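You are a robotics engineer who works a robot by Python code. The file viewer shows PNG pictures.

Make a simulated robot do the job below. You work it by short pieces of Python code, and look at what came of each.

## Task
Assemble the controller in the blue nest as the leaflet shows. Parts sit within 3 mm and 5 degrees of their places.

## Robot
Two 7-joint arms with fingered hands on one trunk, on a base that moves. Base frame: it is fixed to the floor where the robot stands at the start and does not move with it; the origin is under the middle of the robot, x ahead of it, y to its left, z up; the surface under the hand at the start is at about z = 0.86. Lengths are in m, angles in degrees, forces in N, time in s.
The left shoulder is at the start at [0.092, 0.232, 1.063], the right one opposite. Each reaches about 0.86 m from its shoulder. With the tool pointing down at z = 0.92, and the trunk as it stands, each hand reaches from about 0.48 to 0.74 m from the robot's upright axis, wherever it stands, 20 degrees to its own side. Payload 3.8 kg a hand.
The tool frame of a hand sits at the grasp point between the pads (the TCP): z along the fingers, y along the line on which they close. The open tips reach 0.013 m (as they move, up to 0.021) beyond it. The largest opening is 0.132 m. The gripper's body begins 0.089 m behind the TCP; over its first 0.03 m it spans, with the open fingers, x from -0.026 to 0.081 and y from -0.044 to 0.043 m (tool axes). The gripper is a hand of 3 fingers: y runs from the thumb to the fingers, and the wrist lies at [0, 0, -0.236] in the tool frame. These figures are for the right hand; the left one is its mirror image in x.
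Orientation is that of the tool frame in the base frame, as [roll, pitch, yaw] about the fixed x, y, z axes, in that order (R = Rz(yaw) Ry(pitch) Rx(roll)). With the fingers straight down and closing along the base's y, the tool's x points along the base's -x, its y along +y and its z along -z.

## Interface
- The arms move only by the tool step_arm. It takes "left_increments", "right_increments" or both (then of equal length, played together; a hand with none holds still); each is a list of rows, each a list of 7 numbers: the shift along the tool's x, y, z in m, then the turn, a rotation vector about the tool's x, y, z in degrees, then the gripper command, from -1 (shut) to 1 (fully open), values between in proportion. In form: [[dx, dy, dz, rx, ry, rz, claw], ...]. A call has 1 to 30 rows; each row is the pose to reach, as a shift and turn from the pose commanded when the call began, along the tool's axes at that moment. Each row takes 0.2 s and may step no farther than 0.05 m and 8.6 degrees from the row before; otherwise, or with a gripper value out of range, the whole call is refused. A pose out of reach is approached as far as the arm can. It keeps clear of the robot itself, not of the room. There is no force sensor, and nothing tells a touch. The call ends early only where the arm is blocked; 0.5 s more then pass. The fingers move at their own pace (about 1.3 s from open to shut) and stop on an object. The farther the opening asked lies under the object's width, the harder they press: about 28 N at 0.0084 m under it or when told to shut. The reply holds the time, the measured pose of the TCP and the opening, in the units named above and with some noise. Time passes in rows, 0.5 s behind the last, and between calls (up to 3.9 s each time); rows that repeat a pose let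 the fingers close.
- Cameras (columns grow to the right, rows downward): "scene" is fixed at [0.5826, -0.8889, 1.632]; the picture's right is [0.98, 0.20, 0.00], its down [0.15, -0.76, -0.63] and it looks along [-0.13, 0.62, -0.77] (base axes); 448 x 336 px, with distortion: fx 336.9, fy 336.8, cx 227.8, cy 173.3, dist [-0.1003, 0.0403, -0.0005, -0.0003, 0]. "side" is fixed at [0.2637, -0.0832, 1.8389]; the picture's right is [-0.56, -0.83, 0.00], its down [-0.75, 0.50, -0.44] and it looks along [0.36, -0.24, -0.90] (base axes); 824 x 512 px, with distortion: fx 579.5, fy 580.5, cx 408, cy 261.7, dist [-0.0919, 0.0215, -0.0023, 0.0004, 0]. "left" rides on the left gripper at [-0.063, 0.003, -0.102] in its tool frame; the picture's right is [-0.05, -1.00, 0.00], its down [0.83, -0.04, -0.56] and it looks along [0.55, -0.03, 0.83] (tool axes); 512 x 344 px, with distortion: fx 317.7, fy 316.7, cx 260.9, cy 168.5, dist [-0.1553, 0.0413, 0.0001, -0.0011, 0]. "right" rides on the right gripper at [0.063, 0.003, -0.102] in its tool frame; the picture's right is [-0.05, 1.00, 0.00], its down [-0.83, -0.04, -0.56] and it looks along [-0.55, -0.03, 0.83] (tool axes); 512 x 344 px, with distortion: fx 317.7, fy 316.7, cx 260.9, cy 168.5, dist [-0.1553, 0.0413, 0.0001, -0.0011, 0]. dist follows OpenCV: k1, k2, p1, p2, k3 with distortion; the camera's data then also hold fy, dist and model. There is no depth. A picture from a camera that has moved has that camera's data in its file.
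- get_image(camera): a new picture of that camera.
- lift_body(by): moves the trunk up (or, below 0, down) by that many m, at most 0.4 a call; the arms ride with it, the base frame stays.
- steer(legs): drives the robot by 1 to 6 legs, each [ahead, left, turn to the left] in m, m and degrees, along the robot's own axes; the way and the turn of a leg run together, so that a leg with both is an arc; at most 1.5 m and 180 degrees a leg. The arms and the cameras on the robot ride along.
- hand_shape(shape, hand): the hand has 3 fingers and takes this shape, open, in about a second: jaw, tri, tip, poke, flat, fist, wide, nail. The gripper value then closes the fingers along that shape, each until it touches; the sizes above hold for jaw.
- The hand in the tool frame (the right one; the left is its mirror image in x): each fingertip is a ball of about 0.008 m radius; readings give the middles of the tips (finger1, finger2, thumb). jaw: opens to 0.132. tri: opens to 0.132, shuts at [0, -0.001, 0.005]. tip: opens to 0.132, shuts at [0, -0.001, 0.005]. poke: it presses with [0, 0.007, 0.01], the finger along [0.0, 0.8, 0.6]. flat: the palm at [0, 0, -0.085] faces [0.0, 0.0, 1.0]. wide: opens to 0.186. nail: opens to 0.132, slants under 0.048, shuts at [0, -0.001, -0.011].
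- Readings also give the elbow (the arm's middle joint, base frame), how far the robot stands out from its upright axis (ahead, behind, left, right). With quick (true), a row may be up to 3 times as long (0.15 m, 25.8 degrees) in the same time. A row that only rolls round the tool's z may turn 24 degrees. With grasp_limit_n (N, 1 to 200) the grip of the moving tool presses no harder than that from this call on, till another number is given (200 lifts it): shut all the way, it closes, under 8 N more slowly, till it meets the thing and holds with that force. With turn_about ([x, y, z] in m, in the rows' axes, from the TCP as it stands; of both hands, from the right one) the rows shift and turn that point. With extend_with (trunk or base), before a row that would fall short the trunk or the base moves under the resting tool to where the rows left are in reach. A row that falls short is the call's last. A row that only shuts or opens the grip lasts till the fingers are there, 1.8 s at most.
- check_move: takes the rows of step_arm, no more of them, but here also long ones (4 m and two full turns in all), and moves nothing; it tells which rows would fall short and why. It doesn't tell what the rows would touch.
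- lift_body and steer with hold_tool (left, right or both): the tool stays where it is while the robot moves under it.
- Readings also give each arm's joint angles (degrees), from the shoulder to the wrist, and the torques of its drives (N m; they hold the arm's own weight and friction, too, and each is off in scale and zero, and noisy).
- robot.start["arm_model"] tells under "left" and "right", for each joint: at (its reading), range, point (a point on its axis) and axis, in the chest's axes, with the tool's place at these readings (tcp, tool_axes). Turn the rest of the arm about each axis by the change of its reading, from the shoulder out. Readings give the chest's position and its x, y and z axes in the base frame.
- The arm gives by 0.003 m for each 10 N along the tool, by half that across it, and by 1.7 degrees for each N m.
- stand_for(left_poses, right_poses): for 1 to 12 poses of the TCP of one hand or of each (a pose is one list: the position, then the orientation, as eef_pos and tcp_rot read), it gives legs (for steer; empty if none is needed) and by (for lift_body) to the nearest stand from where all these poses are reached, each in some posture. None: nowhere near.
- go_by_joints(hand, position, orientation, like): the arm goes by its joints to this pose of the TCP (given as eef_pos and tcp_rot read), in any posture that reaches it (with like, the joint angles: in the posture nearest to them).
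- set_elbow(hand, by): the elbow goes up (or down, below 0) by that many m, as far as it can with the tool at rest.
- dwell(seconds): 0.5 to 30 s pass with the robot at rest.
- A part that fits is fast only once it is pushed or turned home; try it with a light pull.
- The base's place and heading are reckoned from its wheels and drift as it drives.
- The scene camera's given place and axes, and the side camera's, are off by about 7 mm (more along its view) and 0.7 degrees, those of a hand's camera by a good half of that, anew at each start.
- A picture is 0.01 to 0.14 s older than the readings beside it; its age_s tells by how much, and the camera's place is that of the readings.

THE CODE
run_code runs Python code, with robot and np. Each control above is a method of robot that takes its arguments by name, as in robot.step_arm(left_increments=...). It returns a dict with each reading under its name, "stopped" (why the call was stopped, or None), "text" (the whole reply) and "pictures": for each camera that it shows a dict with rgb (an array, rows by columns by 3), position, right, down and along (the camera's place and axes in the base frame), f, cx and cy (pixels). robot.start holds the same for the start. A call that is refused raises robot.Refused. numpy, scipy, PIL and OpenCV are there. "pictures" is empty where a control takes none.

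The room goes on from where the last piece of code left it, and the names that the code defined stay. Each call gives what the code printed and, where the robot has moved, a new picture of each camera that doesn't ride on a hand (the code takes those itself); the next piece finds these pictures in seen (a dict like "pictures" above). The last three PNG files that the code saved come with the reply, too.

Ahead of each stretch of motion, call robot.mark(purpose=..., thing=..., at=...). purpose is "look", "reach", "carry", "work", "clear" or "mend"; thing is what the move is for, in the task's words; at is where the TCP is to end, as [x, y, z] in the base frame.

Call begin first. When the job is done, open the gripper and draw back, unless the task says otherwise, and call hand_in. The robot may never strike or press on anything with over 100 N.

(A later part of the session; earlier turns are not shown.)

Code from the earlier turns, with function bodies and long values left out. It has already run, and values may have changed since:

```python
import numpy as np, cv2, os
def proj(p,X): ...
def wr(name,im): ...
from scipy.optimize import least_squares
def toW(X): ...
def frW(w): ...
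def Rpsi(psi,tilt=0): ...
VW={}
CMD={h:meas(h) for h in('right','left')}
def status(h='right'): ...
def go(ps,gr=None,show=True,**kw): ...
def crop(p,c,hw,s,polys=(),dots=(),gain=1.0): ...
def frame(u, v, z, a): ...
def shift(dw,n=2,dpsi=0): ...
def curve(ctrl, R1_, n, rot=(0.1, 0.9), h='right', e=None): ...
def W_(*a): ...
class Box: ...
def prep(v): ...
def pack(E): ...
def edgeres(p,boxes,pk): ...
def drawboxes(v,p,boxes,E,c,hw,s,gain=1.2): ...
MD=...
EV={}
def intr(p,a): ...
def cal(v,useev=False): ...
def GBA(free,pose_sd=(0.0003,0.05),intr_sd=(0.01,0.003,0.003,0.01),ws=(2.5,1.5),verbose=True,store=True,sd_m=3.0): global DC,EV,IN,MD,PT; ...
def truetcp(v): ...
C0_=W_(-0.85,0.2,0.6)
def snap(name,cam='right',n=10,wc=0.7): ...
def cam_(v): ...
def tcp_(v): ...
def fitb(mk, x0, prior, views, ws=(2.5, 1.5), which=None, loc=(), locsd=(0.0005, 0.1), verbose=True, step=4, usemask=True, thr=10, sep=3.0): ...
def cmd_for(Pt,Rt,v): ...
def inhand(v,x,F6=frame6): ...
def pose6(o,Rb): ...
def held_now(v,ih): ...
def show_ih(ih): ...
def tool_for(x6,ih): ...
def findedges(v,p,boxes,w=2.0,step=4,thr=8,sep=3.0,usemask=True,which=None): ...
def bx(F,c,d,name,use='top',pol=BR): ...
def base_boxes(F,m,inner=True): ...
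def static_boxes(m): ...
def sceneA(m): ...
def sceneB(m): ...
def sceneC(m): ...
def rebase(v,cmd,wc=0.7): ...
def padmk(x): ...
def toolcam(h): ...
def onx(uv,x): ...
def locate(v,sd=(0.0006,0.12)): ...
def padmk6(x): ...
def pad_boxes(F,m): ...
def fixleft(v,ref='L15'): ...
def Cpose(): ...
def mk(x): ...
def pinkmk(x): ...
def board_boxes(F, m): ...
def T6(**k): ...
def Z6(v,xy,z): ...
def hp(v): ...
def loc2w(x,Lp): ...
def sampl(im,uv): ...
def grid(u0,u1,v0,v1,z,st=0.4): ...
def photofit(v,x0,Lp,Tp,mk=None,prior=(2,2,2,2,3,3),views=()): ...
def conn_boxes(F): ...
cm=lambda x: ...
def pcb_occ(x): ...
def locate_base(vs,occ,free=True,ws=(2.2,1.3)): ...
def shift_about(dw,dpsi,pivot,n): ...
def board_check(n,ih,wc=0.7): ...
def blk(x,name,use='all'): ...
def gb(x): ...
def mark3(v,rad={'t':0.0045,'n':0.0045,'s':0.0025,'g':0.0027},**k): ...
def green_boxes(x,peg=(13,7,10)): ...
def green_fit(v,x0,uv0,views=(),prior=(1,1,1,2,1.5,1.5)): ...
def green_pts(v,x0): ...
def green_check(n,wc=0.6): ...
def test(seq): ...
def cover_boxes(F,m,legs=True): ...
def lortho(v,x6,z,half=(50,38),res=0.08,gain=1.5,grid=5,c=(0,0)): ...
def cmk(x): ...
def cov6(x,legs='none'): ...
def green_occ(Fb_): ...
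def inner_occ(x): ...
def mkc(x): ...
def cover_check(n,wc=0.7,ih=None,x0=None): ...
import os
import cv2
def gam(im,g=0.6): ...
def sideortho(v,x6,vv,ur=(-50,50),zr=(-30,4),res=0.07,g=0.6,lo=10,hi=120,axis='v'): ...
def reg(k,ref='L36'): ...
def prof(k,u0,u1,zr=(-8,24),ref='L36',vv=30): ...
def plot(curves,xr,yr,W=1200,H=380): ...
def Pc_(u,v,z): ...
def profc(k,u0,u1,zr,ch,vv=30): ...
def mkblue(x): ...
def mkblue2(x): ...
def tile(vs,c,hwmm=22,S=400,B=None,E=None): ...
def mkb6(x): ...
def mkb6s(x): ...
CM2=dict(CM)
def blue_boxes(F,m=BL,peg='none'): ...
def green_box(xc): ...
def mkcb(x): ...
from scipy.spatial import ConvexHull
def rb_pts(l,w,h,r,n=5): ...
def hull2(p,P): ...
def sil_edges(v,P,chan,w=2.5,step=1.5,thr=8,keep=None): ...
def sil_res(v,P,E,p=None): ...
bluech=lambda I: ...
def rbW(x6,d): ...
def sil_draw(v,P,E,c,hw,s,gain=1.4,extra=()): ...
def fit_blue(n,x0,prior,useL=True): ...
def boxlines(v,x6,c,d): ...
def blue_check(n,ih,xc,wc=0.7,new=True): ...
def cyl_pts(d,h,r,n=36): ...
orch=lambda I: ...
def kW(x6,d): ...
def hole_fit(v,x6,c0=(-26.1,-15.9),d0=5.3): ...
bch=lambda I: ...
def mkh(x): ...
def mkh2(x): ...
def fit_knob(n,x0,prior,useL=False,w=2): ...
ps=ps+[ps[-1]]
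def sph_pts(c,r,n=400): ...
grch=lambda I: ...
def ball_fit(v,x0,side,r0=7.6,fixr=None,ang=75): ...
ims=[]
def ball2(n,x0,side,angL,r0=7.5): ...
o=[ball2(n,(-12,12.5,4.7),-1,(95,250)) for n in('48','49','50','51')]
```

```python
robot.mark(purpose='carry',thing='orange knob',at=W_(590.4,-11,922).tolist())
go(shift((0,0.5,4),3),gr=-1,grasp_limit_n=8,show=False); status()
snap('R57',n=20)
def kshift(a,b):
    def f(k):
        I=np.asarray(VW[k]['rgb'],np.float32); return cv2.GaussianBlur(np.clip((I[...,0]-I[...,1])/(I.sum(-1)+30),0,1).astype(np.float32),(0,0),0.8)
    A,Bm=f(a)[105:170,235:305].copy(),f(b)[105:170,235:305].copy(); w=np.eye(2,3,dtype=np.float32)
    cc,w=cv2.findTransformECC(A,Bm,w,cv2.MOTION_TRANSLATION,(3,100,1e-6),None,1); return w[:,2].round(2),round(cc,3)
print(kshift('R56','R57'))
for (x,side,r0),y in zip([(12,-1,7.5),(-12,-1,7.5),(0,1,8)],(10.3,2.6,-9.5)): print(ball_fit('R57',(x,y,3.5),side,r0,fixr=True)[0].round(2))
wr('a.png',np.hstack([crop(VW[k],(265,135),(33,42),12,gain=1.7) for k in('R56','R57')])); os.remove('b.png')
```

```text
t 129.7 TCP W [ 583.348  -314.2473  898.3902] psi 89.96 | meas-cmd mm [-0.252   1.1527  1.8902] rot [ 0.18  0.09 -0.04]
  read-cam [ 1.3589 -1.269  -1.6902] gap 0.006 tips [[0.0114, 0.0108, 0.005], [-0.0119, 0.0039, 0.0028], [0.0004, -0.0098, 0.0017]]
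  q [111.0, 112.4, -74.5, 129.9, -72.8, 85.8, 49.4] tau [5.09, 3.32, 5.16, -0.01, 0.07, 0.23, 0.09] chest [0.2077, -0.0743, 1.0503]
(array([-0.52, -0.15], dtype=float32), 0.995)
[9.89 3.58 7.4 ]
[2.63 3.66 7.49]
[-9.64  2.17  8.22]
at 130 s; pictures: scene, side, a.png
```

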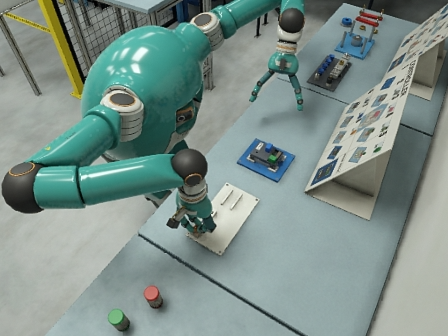

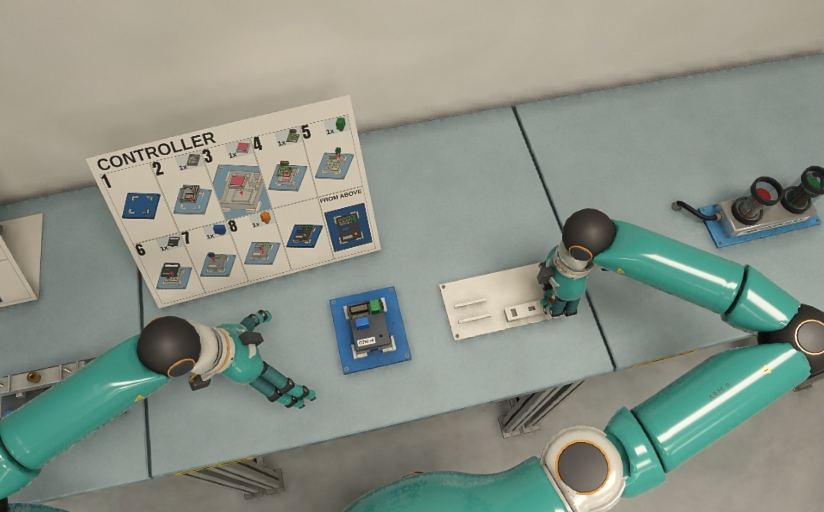

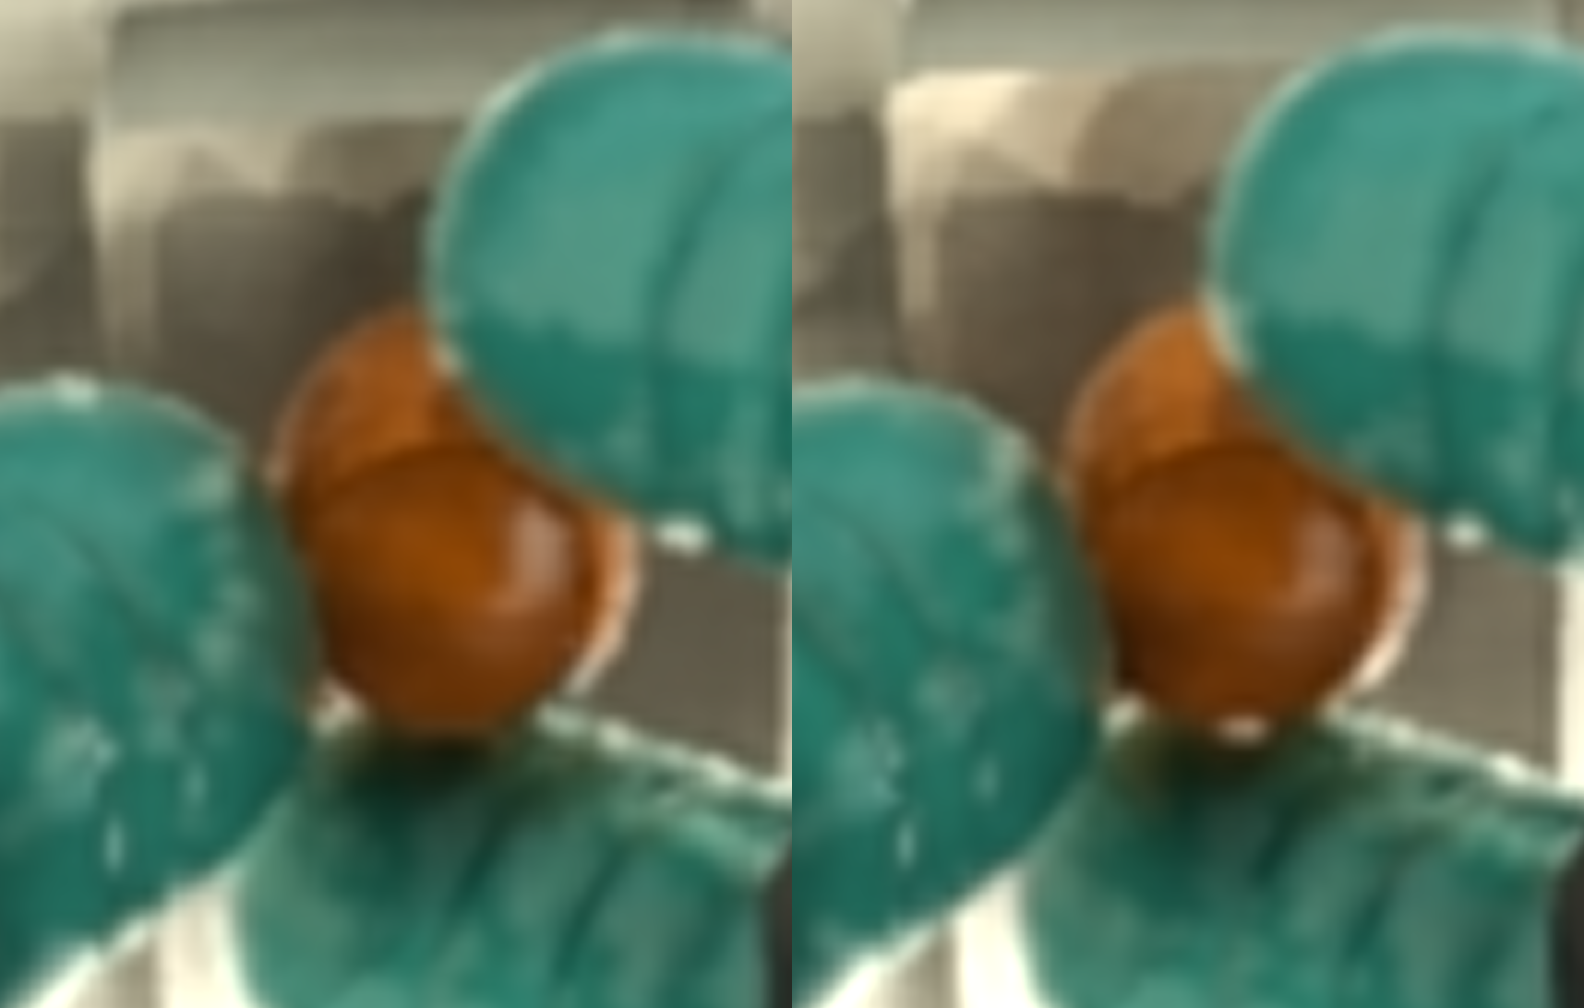

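```python
r=robot.dwell(seconds=2.0); print(r['time_s'],r['right_finger_gap'],r['right_fingertips'])
snap('R58',n=20); print(kshift('R57','R58'))
for (x,side,r0),y in zip([(12,-1,7.5),(-12,-1,7.5),(0,1,8)],(10.3,2.6,-9.5)): print(ball_fit('R58',(x,y,3.5),side,r0,fixr=True)[0].round(2))
wr('a.png',np.hstack([crop(VW[k],(265,135),(33,42),12,gain=1.7) for k in('R57','R58')]))
```

```text
131.7 0.0055 [[0.0114, 0.0108, 0.005], [-0.0119, 0.0039, 0.0028], [0.0004, -0.0098, 0.0017]]
(array([-0.36,  0.3 ], dtype=float32), 0.998)
[9.54 3.44 7.37]
[2.12 2.77 6.94]
[-10.04   1.69   8.46]
at 132 s; pictures: scene, side, a.png
```

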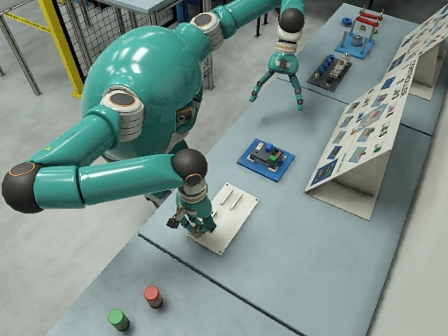

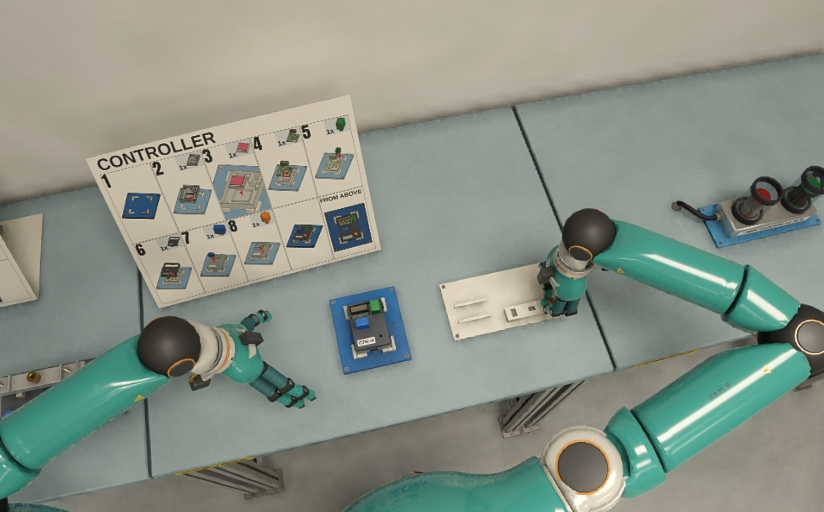

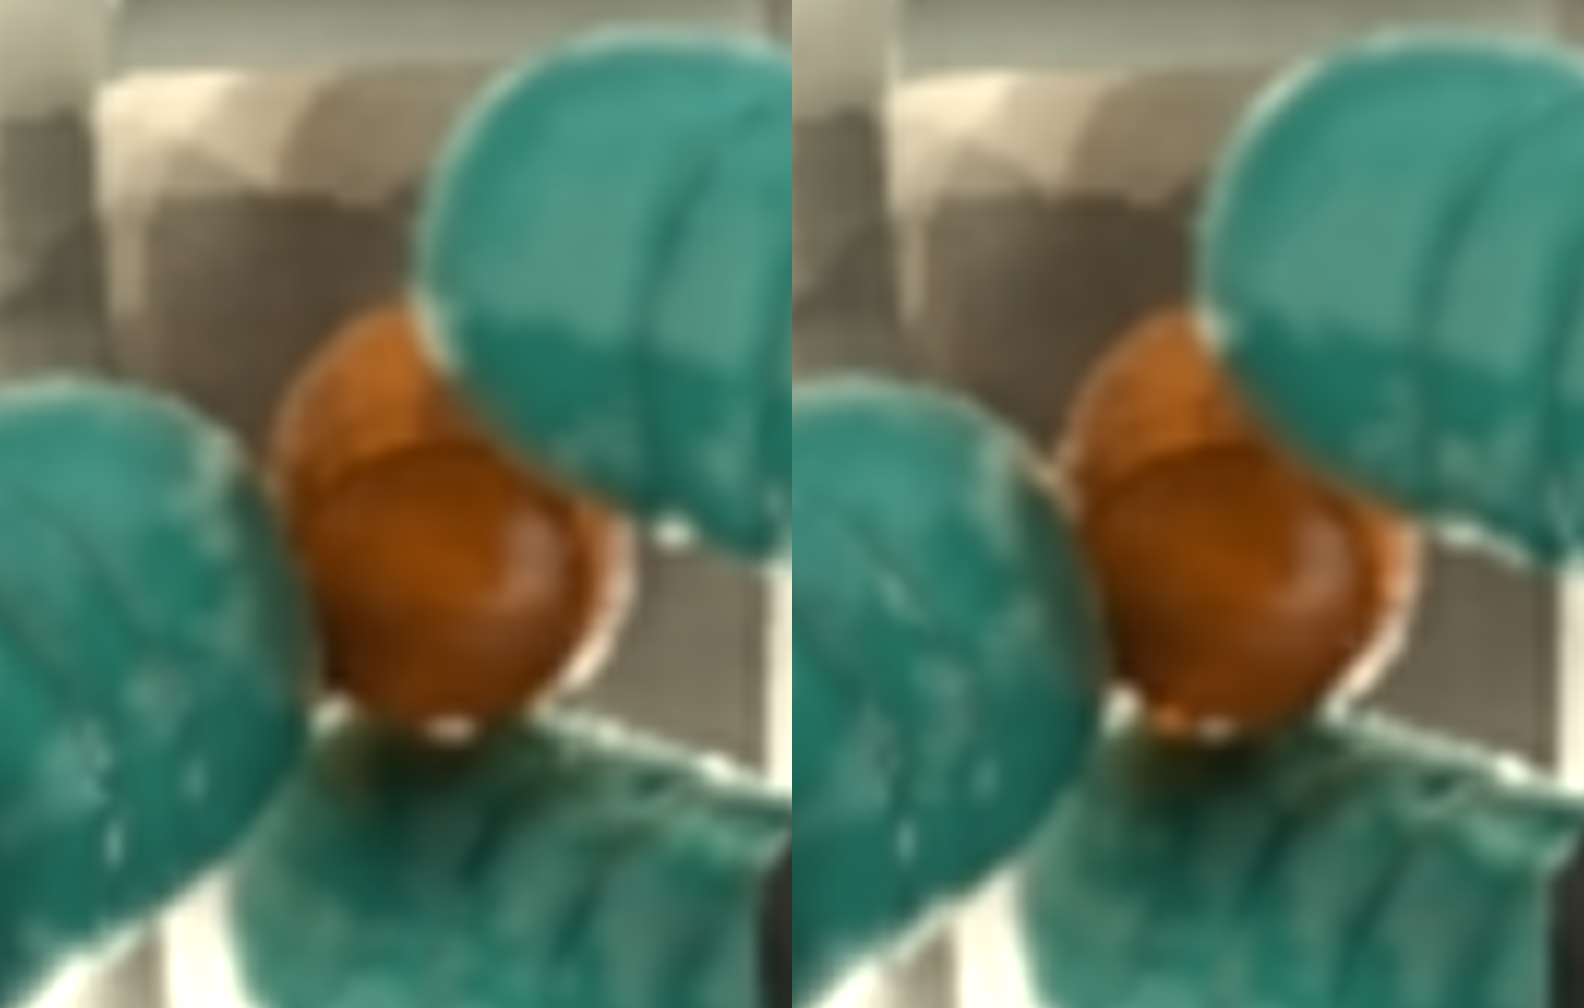

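```python
P0,R0=CMD['right']; w0=toW(P0+C0_)*1000
ctrl=[Pc_(w0[0],w0[1],910),Pc_(w0[0],w0[1]+0.5,927),Pc_(w0[0]+0.5,w0[1]+20,934),Pc_(586.5,-160,937),Pc_(590,-22,935),Pc_(590.1,-10.6,929),Pc_(590.1,-10.6,922.5)]
ps=curve(ctrl,Rpsi(90),25,rot=(0.3,0.8))
for p,R in ps: print(np.round(toW(p+C0_)*1000,1),end=' ')
go(ps,gr=-1,grasp_limit_n=8,show=False); status()
snap('R59',n=20); snap('L59','left',n=20); fixleft('L59'); print(kshift('R58','R59'))
wr('a.png',crop(VW['R59'],(256,130),(130,115),5.2,gain=1.4))
wr('b.png',crop(VW['L59'],proj(cam_('L59'),W_(592,-10,908)),(45,36),13,gain=1.5)[::-1,::-1])
```

```text
[ 582.8 -315.2  901.1] [ 582.8 -315.2  907.5] [ 582.8 -315.   916. ] [ 582.8 -312.2  925.9] [ 583.1 -301.4  931.4] [ 583.4 -287.7  933. ] [ 583.8 -272.5  934. ] [ 584.2 -256.1  934.7] [ 584.6 -238.8  935.2] [ 585.  -220.8  935.6] [ 585.5 -202.2  936. ] [ 585.9 -183.3  936.2] [ 586.4 -164.4  936.4] [ 586.9 -145.5  936.4] [ 587.3 -126.9  936.4] [ 587.8 -108.9  936.2] [588.2 -91.6 936. ] [588.6 -75.2 935.7] [589.  -60.  935.4] [589.4 -46.1 934.9] [589.7 -33.8 934.3] [589.9 -23.3 933.4] [590.1 -15.1 931.3] [590.1 -11.2 926.4] [590.1 -10.6 922.5] t 137.1 TCP W [590.3622 -11.0825 921.5045] psi 90.02 | meas-cmd mm [-0.5878 -0.2825 -0.3955] rot [0.19 0.18 0.02]
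  read-cam [0.791  1.0677 0.7955] gap 0.0004 tips [[0.0114, 0.0108, 0.005], [-0.0117, 0.0018, 0.0055], [-0.0004, -0.01, 0.0041]]
  q [130.2, 56.1, -77.2, 115.9, -71.6, 88.6, 94.5] tau [12.41, 3.27, 5.4, 0.32, 0.0, 0.15, 0.16] chest [0.2087, -0.0737, 1.0479]
(array([-0.86, -0.4 ], dtype=float32), 0.977)
at 137 s; pictures: scene, side, a.png, b.png
```

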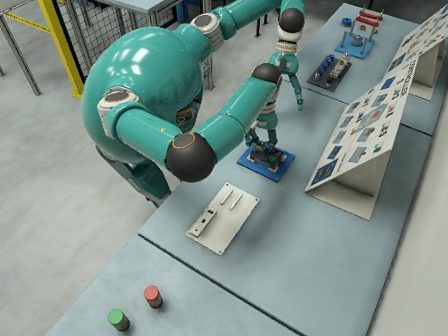

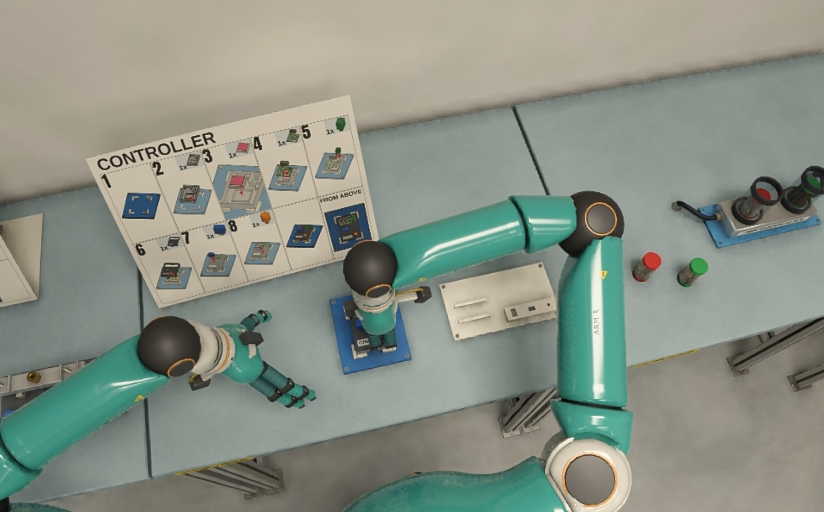

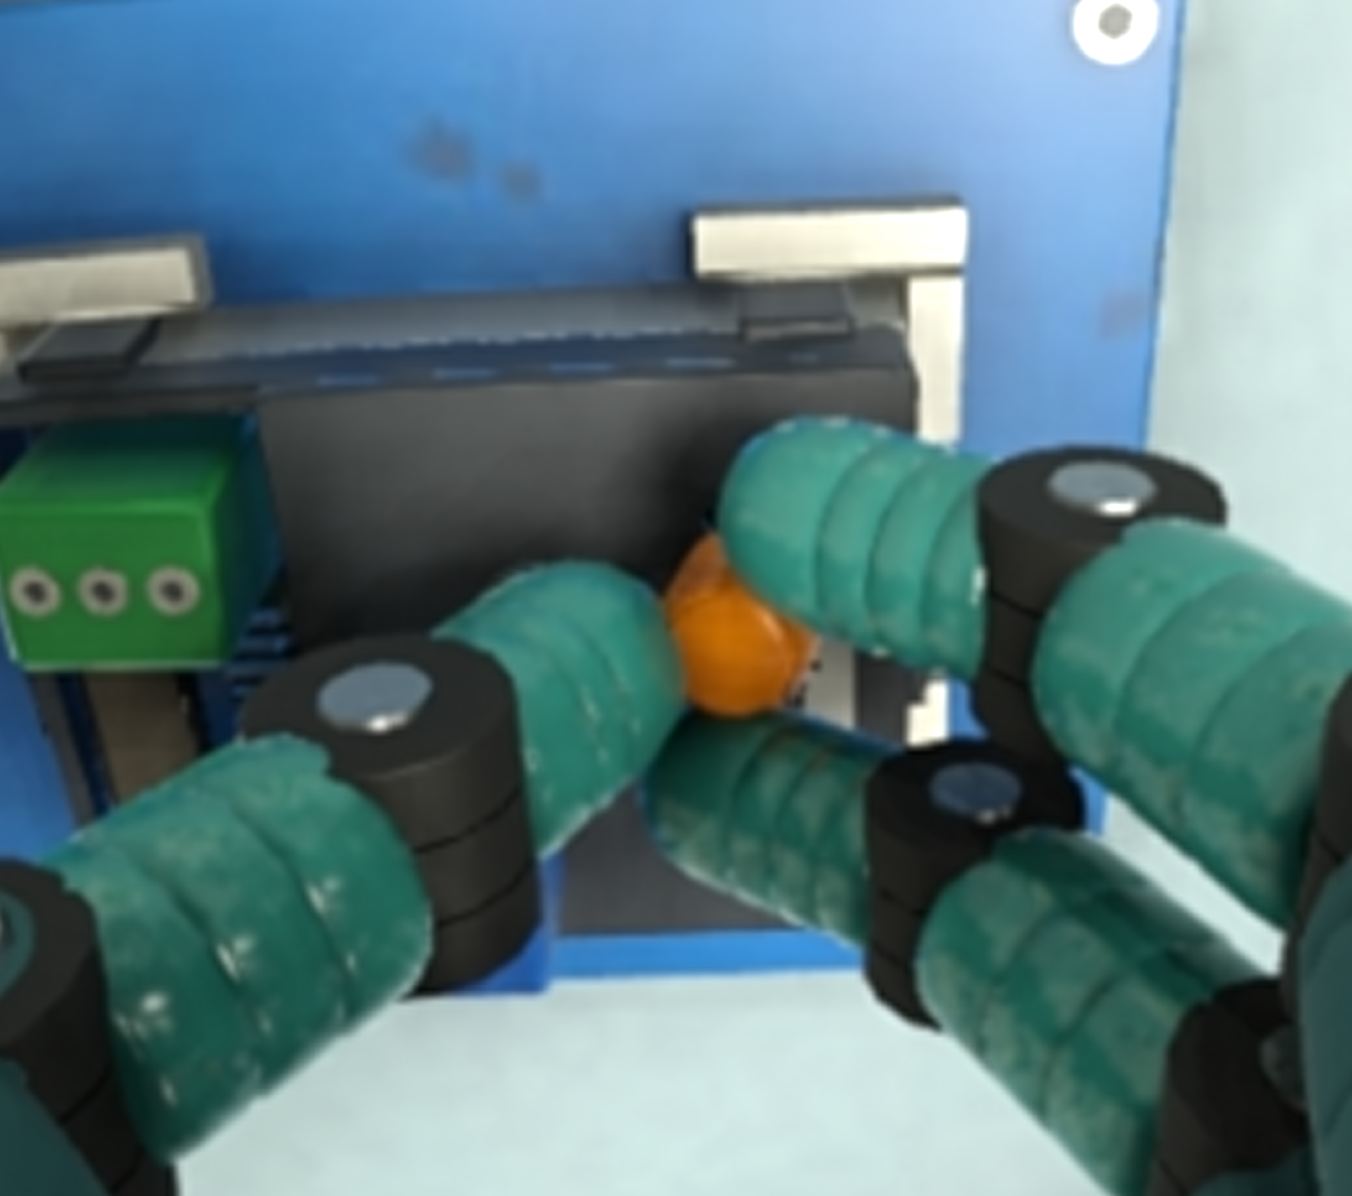

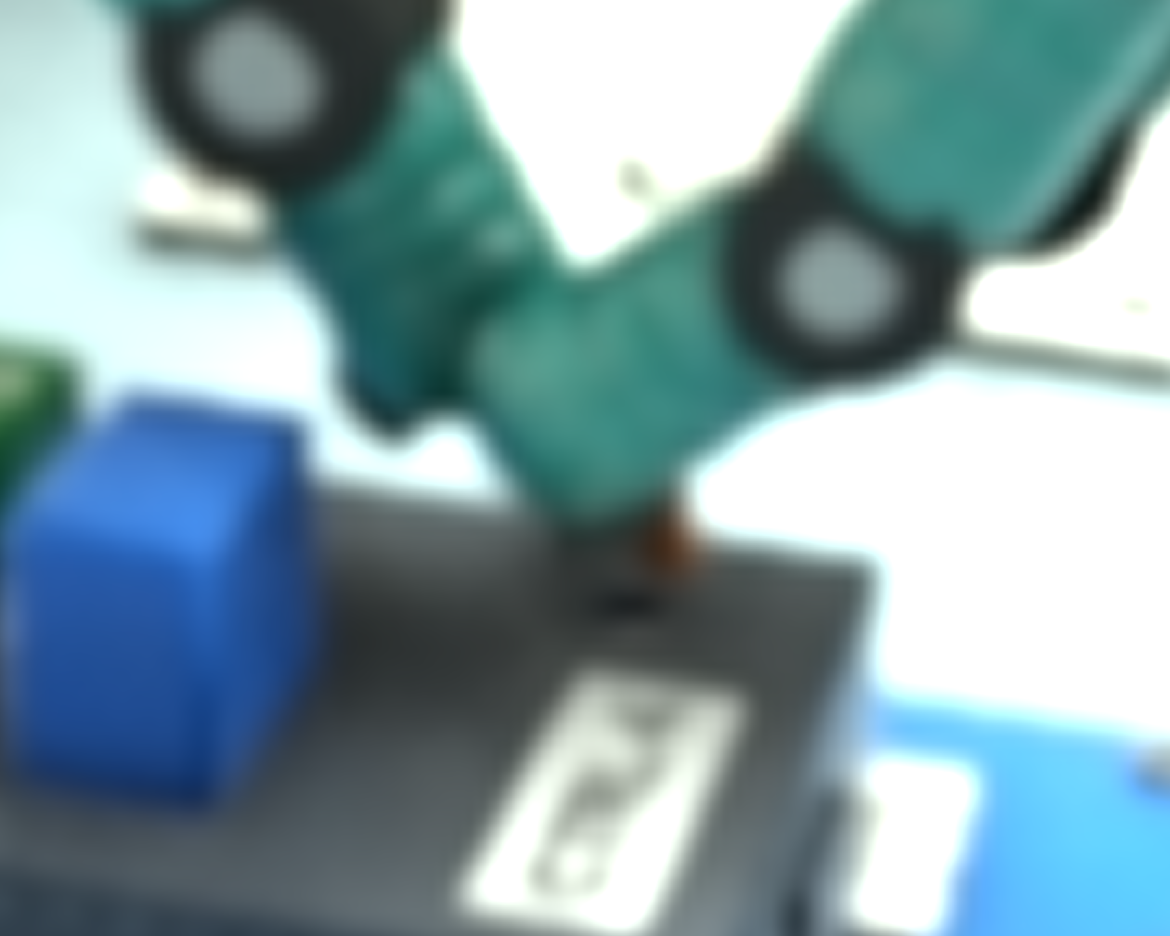

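```python
def mk59(x): return static_boxes(MD)+cover_boxes(frame(*x[:4]),CM2)+green_box(x)+[bx(frame(*x[:4]),(-1.2,9.8,9.6),(13.7,21.6,19.2),'blue','none',None)]
xc59,E,B=fitb(mk59,[613.3,3.9,895.9,-0.6],[1,1,0.1,1],['R59','L59'],ws=(3,2,1.3),loc=('R59','L59'),locsd=(0.0006,0.12),step=2,sep=2.0)
print('TCP',toW(tcp_('R59')[0])*1000,'cmd',toW(CMD['right'][0]+C0_)*1000)
H59=loc2w(np.r_[xc59,0,0],np.array([[-26.0,-16.05,0]]))[0]; print('hole',toW(H59)*1000)
wr('c.png',drawboxes('R59',cam_('R59'),B,E['R59'],(256,110),(130,100),5.2,1.5))
wr('a.png',np.hstack([gam(crop(VW[k],(270,138),(22,27),12,gain=1.5),0.8) for k in('R54','R58','R59')]))
I=np.asarray(VW['L59']['rgb'],float); Y=np.clip((I[...,0]-I[...,2])*4+128,0,255); c=proj(cam_('L59'),W_(587,-12,903))
a=np.linspace(0,2*np.pi,30); ring=proj(cam_('L59'),H59+frW(np.stack([np.cos(a),np.sin(a),0*a],-1)*0.0027))
wr('b.png',np.hstack([gam(crop(VW['L59'],c,(16,18),22,gain=2.0,polys=[ring]),0.8)[::-1,::-1],crop({'rgb':np.dstack([Y]*3)},c,(16,18),22,polys=[ring])[::-1,::-1]]))
print(c,proj(cam_('L59'),H59), toW(cam_('L59')['position'])*1000, toW(cam_('R59')['position'])*1000)
print(robot.get_image(camera='right')['time_s'])
```

```text
x [613.63   3.52 895.86  -0.49] sd [0.14 0.11 0.09 0.36]
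   R59 272 med 0.37 [ 0.32  0.02 -0.38 -0.04 -0.07 -0.06]
   L59 305 med 0.27 [-0.19 -0.04  0.01 -0.02  0.02  0.02]
TCP [590.0037 -10.8579 922.5756] cmd [590.1 -10.6 922.5]
hole [587.4905 -12.3033 895.8641]
[232.1988 184.5915] [233.0717 177.7797] [ 535.7115  238.0803 1031.6406] [ 588.0166  -74.3707 1028.9701]
Traceback (most recent call last):
  File "code113", line 11, in <module>
    print(robot.get_image(camera='right')['time_s'])
          ~~~~~~~~~~~~~~~~~~~~~~~~~~~~~~~^^^^^^^^^^
KeyError: 'time_s'
at 137 s; pictures: c.png, a.png, b.png
```

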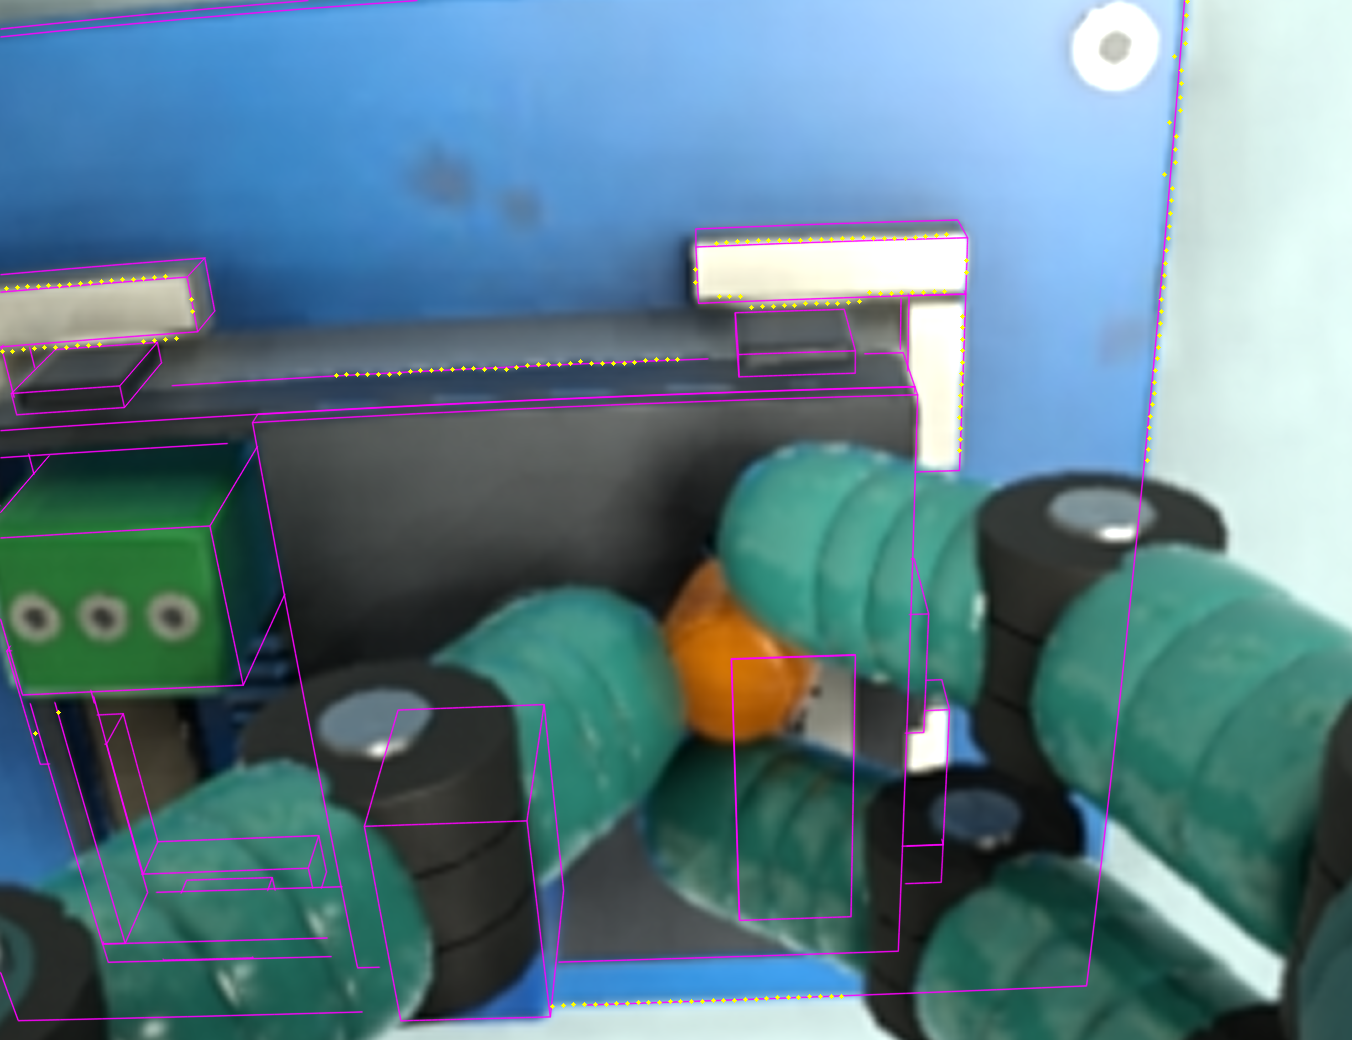

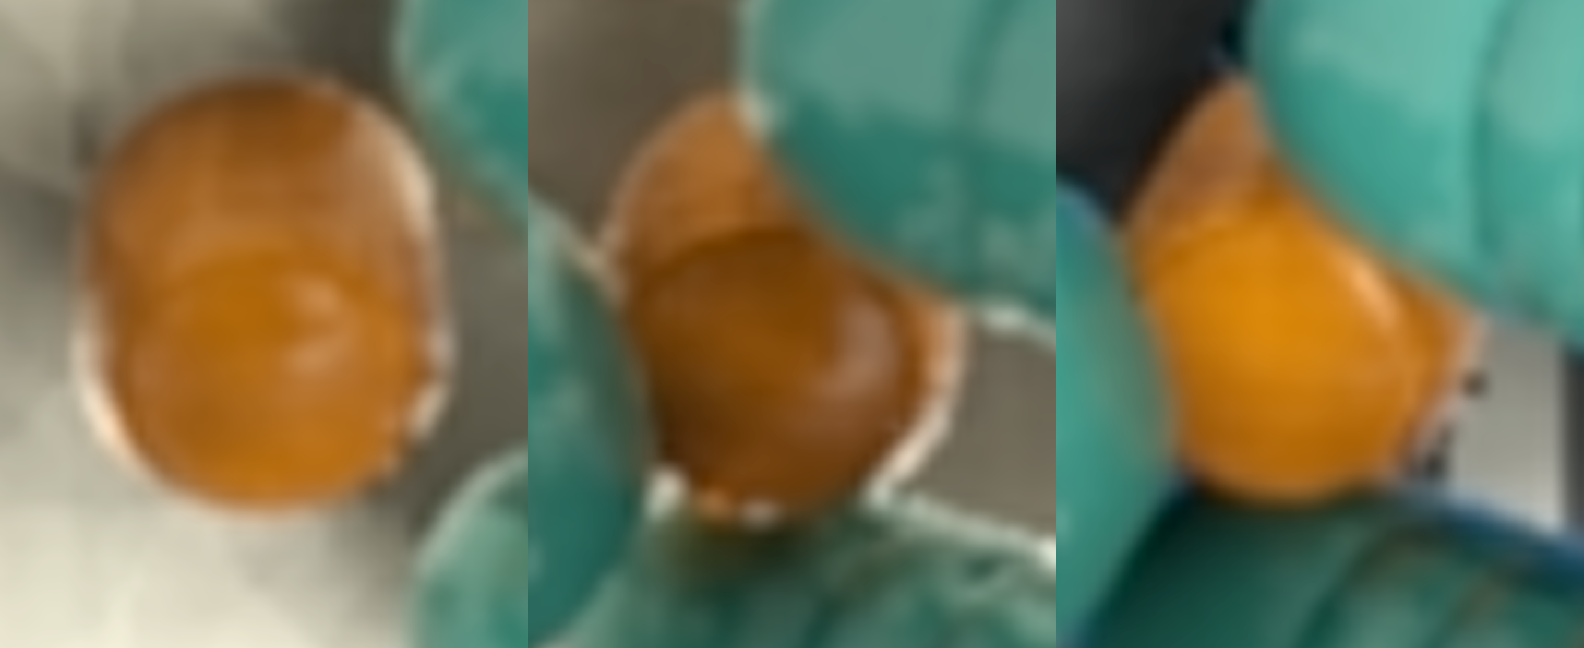

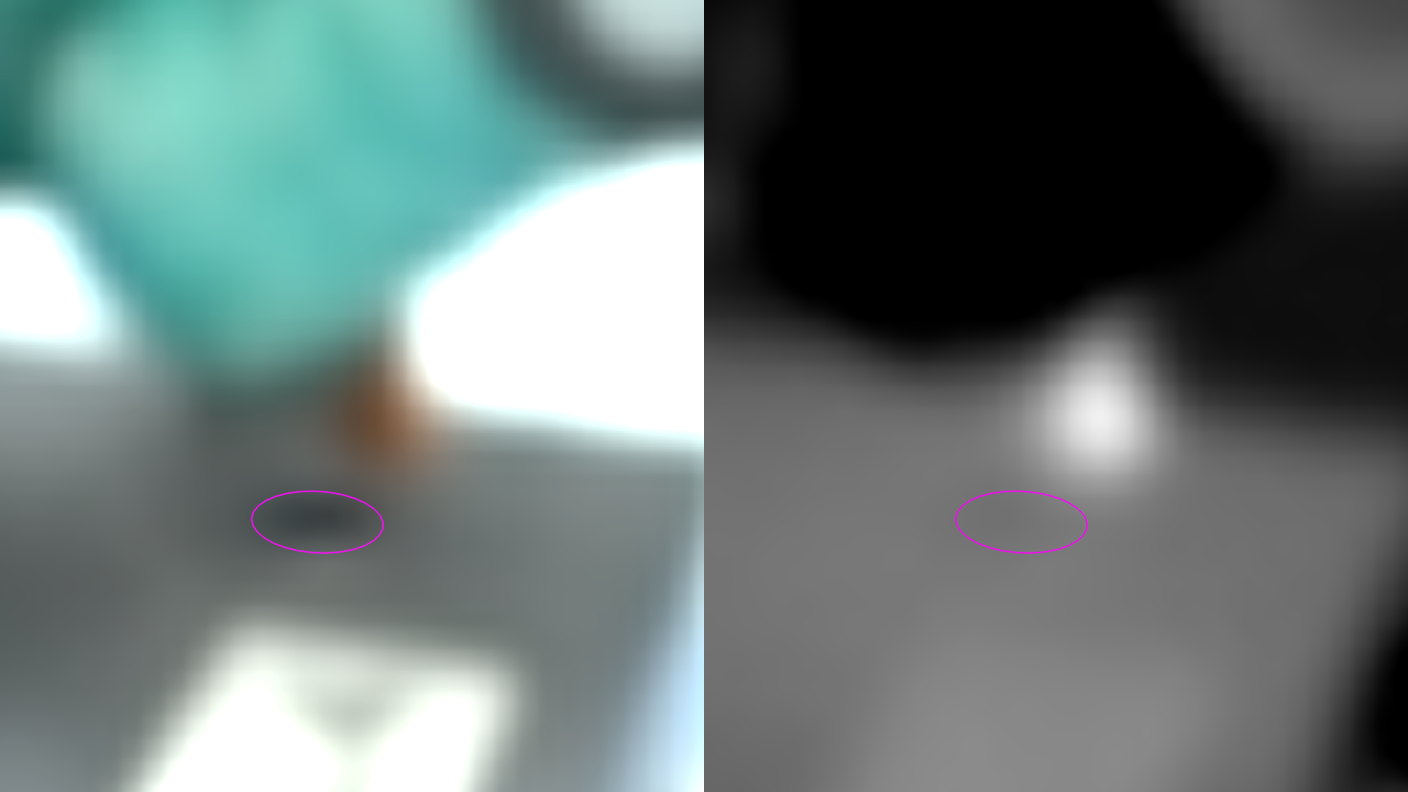

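```python
def knob_pts(m,n=48):
    R,h,Rd,hd=m; a=np.linspace(0,2*np.pi,n,endpoint=False); ring=lambda r,z:np.stack([r*np.cos(a),r*np.sin(a),np.full(n,z)],-1)
    P=[ring(R-0.5,0),ring(R-0.15,-0.15),ring(R,-0.5),ring(R,-h+0.5),ring(R-0.15,-h+0.15),ring(R-0.5,-h)]+[ring(Rd*np.cos(b),hd*np.sin(b)) for b in np.linspace(0,1.5,8)]
    return np.vstack(P)
def ringp(x6,r,z,n=60):
    a=np.linspace(0,2*np.pi,n); return loc2w(x6,np.stack([r*np.cos(a),r*np.sin(a),np.full(n,z)],-1))
def big(v,c,hw,s,polys=(),dots=(),gain=1.5,grid=True):
    im=gam(crop(VW[v],c,hw,s,polys=polys,dots=dots,gain=gain),0.85).astype(np.uint8).copy()
    x0,y0=int(c[0]-hw[0]),int(c[1]-hw[1])
    if grid:
        for x in range(x0,x0+2*hw[0]):
            if x%5==0: cv2.putText(im,str(x),(int((x-x0+.5)*s)-10,12),0,.4,(255,255,255),1); cv2.line(im,(int((x-x0+.5)*s),14),(int((x-x0+.5)*s),22),(255,255,255),1)
        for y in range(y0,y0+2*hw[1]):
            if y%5==0: cv2.putText(im,str(y),(0,int((y-y0+.5)*s)+4),0,.4,(255,255,255),1); cv2.line(im,(26,int((y-y0+.5)*s)),(34,int((y-y0+.5)*s)),(255,255,255),1)
    return im
KM=np.array([5.95,10.4,4.95,1.6]); xk0=np.array([579.45,-314.6,889.1,0,0,0])
def kpolys(v,x6,m=None,peg=None):
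    m=KM if m is None else m
    q,_=hull2(cam_(v),loc2w(x6,knob_pts(m))); pl=[np.vstack([q,q[:1]]),proj(cam_(v),ringp(x6,m[2],0))]
    if peg is not None:
        q,_=hull2(cam_(v),np.vstack([ringp(x6,peg[0],-m[1]),ringp(x6,peg[0],-m[1]-peg[1])])); pl.append(np.vstack([q,q[:1]]))
    return pl
o=[]
for v in('R54','R46','R17'):
    c=proj(cam_(v),W_(579.45,-314.6,885)); o.append(np.vstack([big(v,c,(22,23),12,polys=kpolys(v,xk0),gain=1.3),big(v,c,(22,23),12,gain=1.3)]))
wr('a.png',np.hstack(o))
snap('R59b',n=40); VW['R59b'].update({k:VW['R59'][k] for k in('position','right','down','along')}); EV['R59b']=EV['R59'].copy()
wr('b.png',big('R59b',(270,136),(22,26),22,gain=1.5)); os.remove('c.png')
```

```text
at 137 s; pictures: a.png, b.png
```

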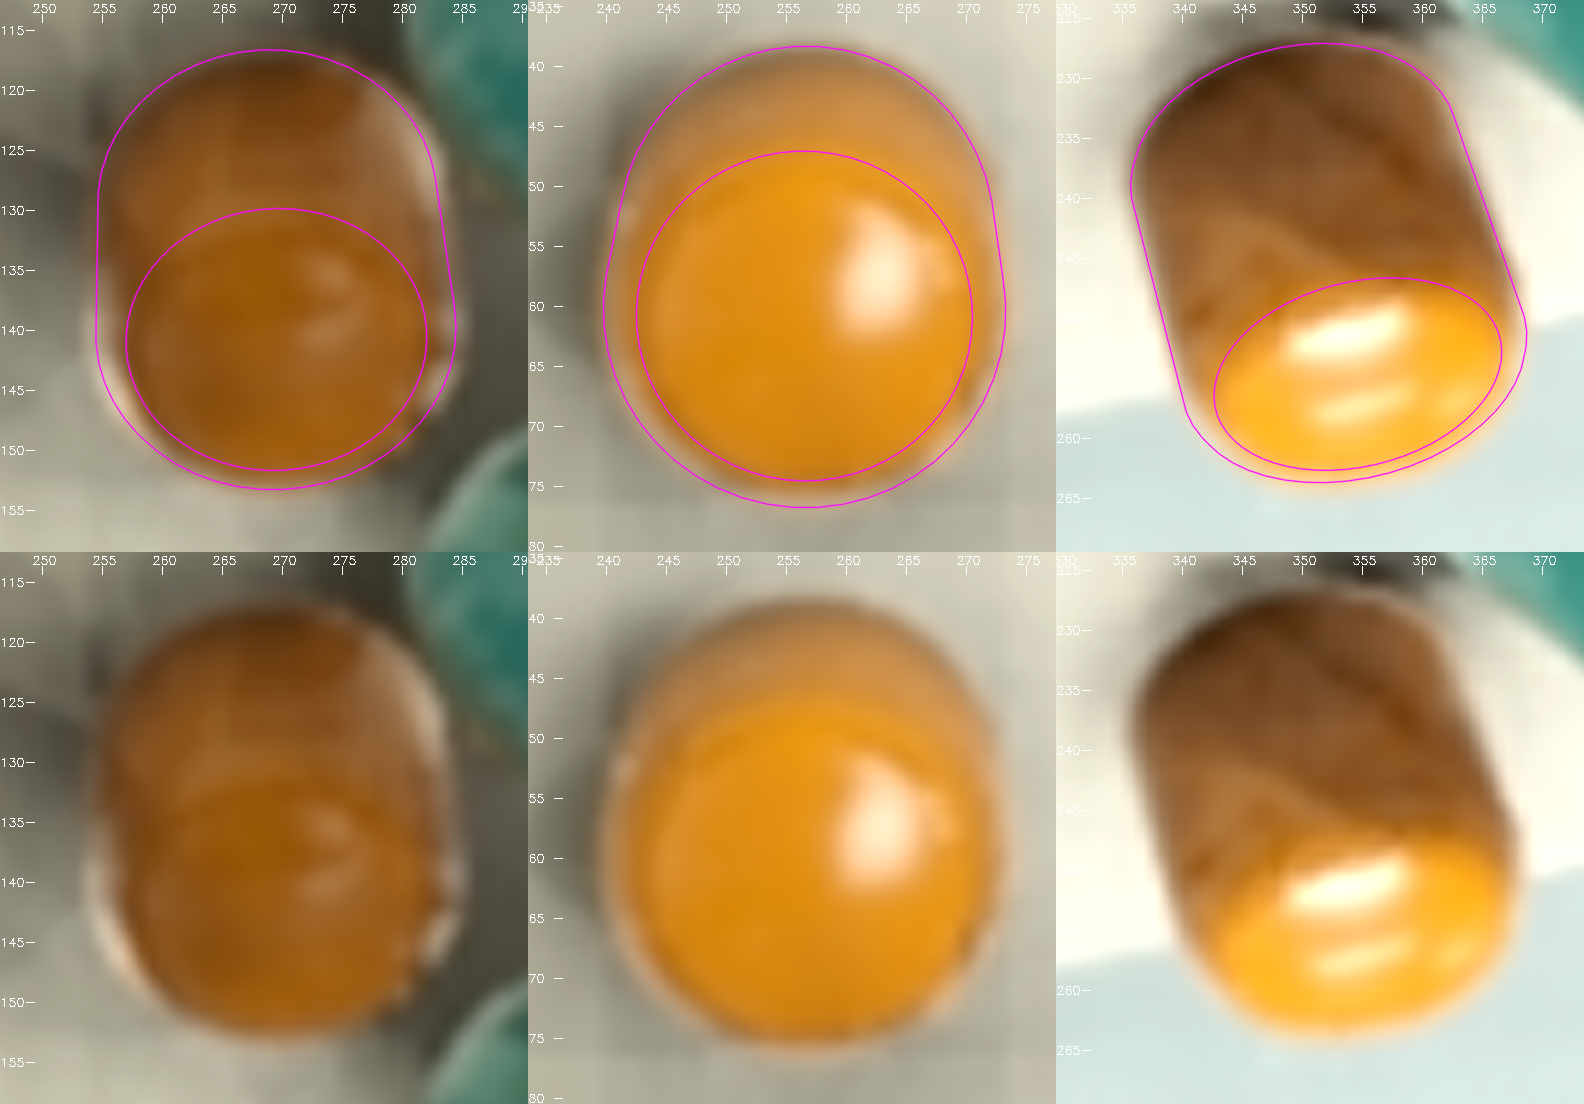

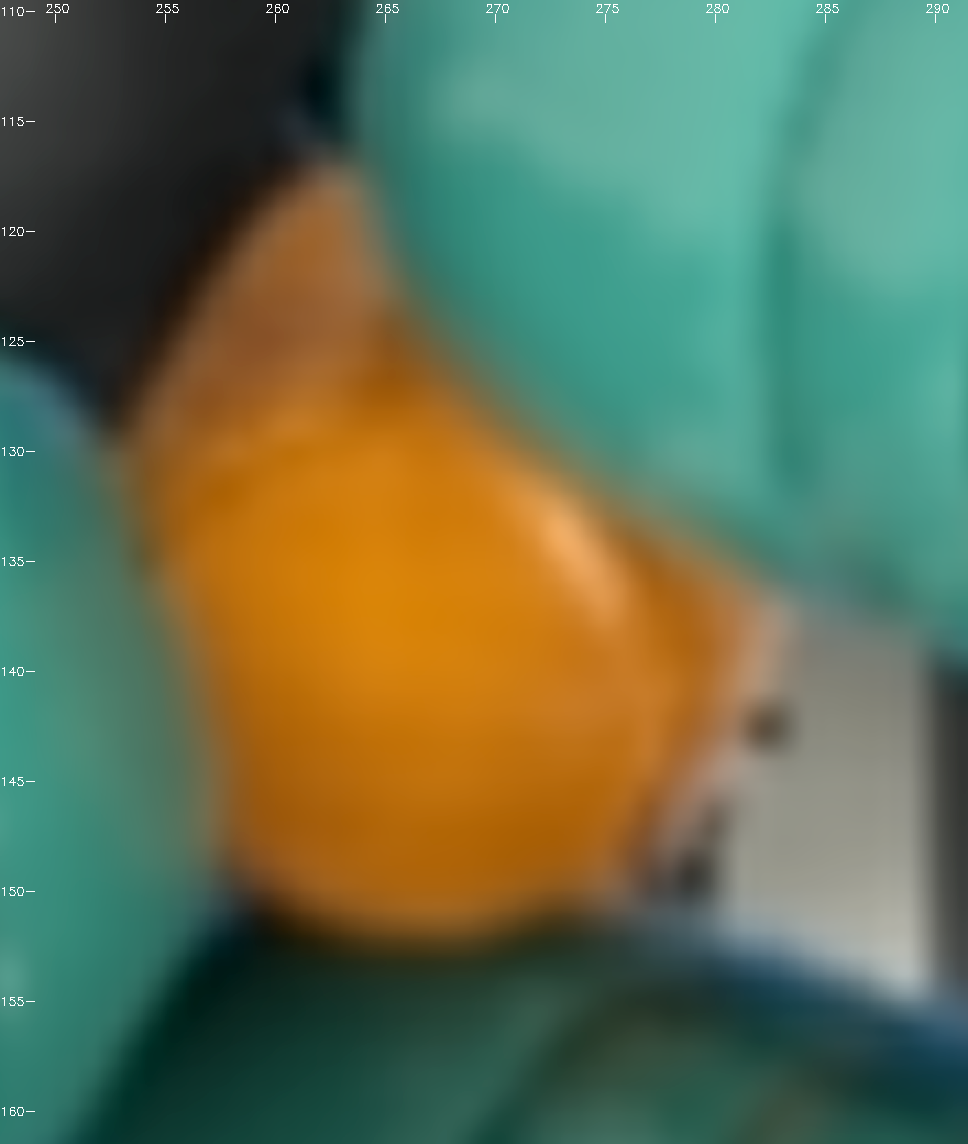

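```python
def knob_pts(m,n=48):
    R,h,Rd,hd=m; a=np.linspace(0,2*np.pi,n,endpoint=False); ring=lambda r,z:np.stack([r*np.cos(a),r*np.sin(a),np.full(n,z)],-1); bv=1.1
    P=[ring(R-bv+bv*np.cos(b),-bv+bv*np.sin(b)) for b in np.linspace(0,np.pi/2,4)]+[ring(R-bv+bv*np.cos(b),-h+bv-bv*np.sin(b)) for b in np.linspace(0,np.pi/2,4)]+[ring(Rd*np.cos(b),hd*np.sin(b)) for b in np.linspace(0,1.5,6)]
    return np.vstack(P)
def arc_res(v,x6,m,A):
    q=proj(cam_(v),ringp(x6,m[2],0,120)); eq=ConvexHull(q).equations; return (A@eq[:,:2].T+eq[:,2]).max(1)
S54=np.array([(254.2,128),(254.0,140),(255.5,146),(259,150.5),(264,152.6),(269.5,153.2),(275,152.3),(280,149.7),(283.8,145),(285,139),(283.7,128),(281.5,122),(276,117.7),(269.5,116.7),(263,118),(257.5,122)],float)
A54=np.array([(259,136),(263,132.8),(269,131.3),(275,132.3),(280,135.5),(257,141),(282,142)],float)
S17=np.array([(335.8,238),(337.5,233),(343,228.8),(351,227),(358,228.3),(362,232),(365.5,242),(368,249),(368.3,253),(365.5,259),(359,263),(352,264.2),(345,262.7),(340.5,257.5),(338,248)],float)
def f(y):
    m=np.array([y[0],y[1],y[2],y[3]]); x=np.r_[y[4:7],0,0,0]
    return np.r_[sil_res('R54',loc2w(x,knob_pts(m)),S54),arc_res('R54',x,m,A54),sil_res('R17',loc2w(x,knob_pts(m)),S17-y[7:9]),y[7:9],(y[6]-y[1]-878.7)*2,(y[3]-1)*0.5]
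s=least_squares(f,[5.95,10.9,4.7,1.0,579.45,-314.6,889.6,0,0]); print(s.x.round(2),np.abs(s.fun).max().round(2)); KM=s.x[:4].copy(); xk0=np.r_[s.x[4:7],0,0,0]; show_ih(inhand('R54',xk0))
S59=np.array([(253.3,129),(255,125),(257,121.7),(259.5,118.6),(262,116.7),(283.5,137.5),(282.3,141),(280.3,145),(278,148.5),(275.5,150.7),(260,150.5),(263,151.9),(267,152.5),(271,151.8)],float)
A59=np.array([(257,132),(260,130),(263,129),(278,140),(277.5,144)],float)
def pegblob(v,c,hw=7):
    I=np.asarray(VW[v]['rgb'],float); Y=I[...,0]-I[...,2]; x0,y0=int(c[0]),int(c[1]); sub=Y[y0-hw:y0+hw+1,x0-hw:x0+hw+1]; print(np.round(sub[::-1,::-1]).astype(int)); return x0,y0
c=proj(cam_('L59'),W_(584.5,-12,903)); print(pegblob('L59',c,6), c)
```

```text
[   6.03   11.28    4.81    1.    579.43 -314.67  889.76   -0.33   -0.26] 0.73
in hand [1.17 3.25 2.74] [  0.01   0.3  -90.06]
[[-45 -46 -46 -46 -44 -42 -40 -38 -36 -34 -32 -30 -29]
 [-42 -42 -43 -42 -40 -36 -33 -31 -30 -30 -30 -29 -29]
 [-38 -38 -38 -37 -33 -27 -23 -23 -25 -28 -29 -29 -29]
 [-33 -33 -31 -28 -22 -15 -12 -15 -21 -26 -28 -29 -28]
 [-27 -26 -23 -18 -10  -3  -2  -7 -16 -23 -26 -28 -28]
 [-18 -17 -13  -7   2   9   9   1 -10 -19 -24 -26 -26]
 [-11  -9  -4   3  12  20  19   9  -4 -14 -20 -22 -23]
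 [ -5  -3   1   9  19  26  25  16   3  -8 -14 -17 -18]
 [ -3  -1   4  10  19  26  26  18   7  -3  -8 -11 -12]
 [ -2   0   2   8  14  20  20  14   6  -1  -5  -7  -7]
 [ -2  -2   0   4   8  11  11   7   2  -2  -4  -5  -5]
 [ -3  -3  -2   0   2   3   3   1  -1  -3  -4  -4  -4]
 [ -4  -4  -3  -2  -1  -1  -1  -1  -2  -3  -4  -4  -4]]
(229, 184) [229.4569 184.1813]
at 137 s; pictures: none, as the robot has not moved
```

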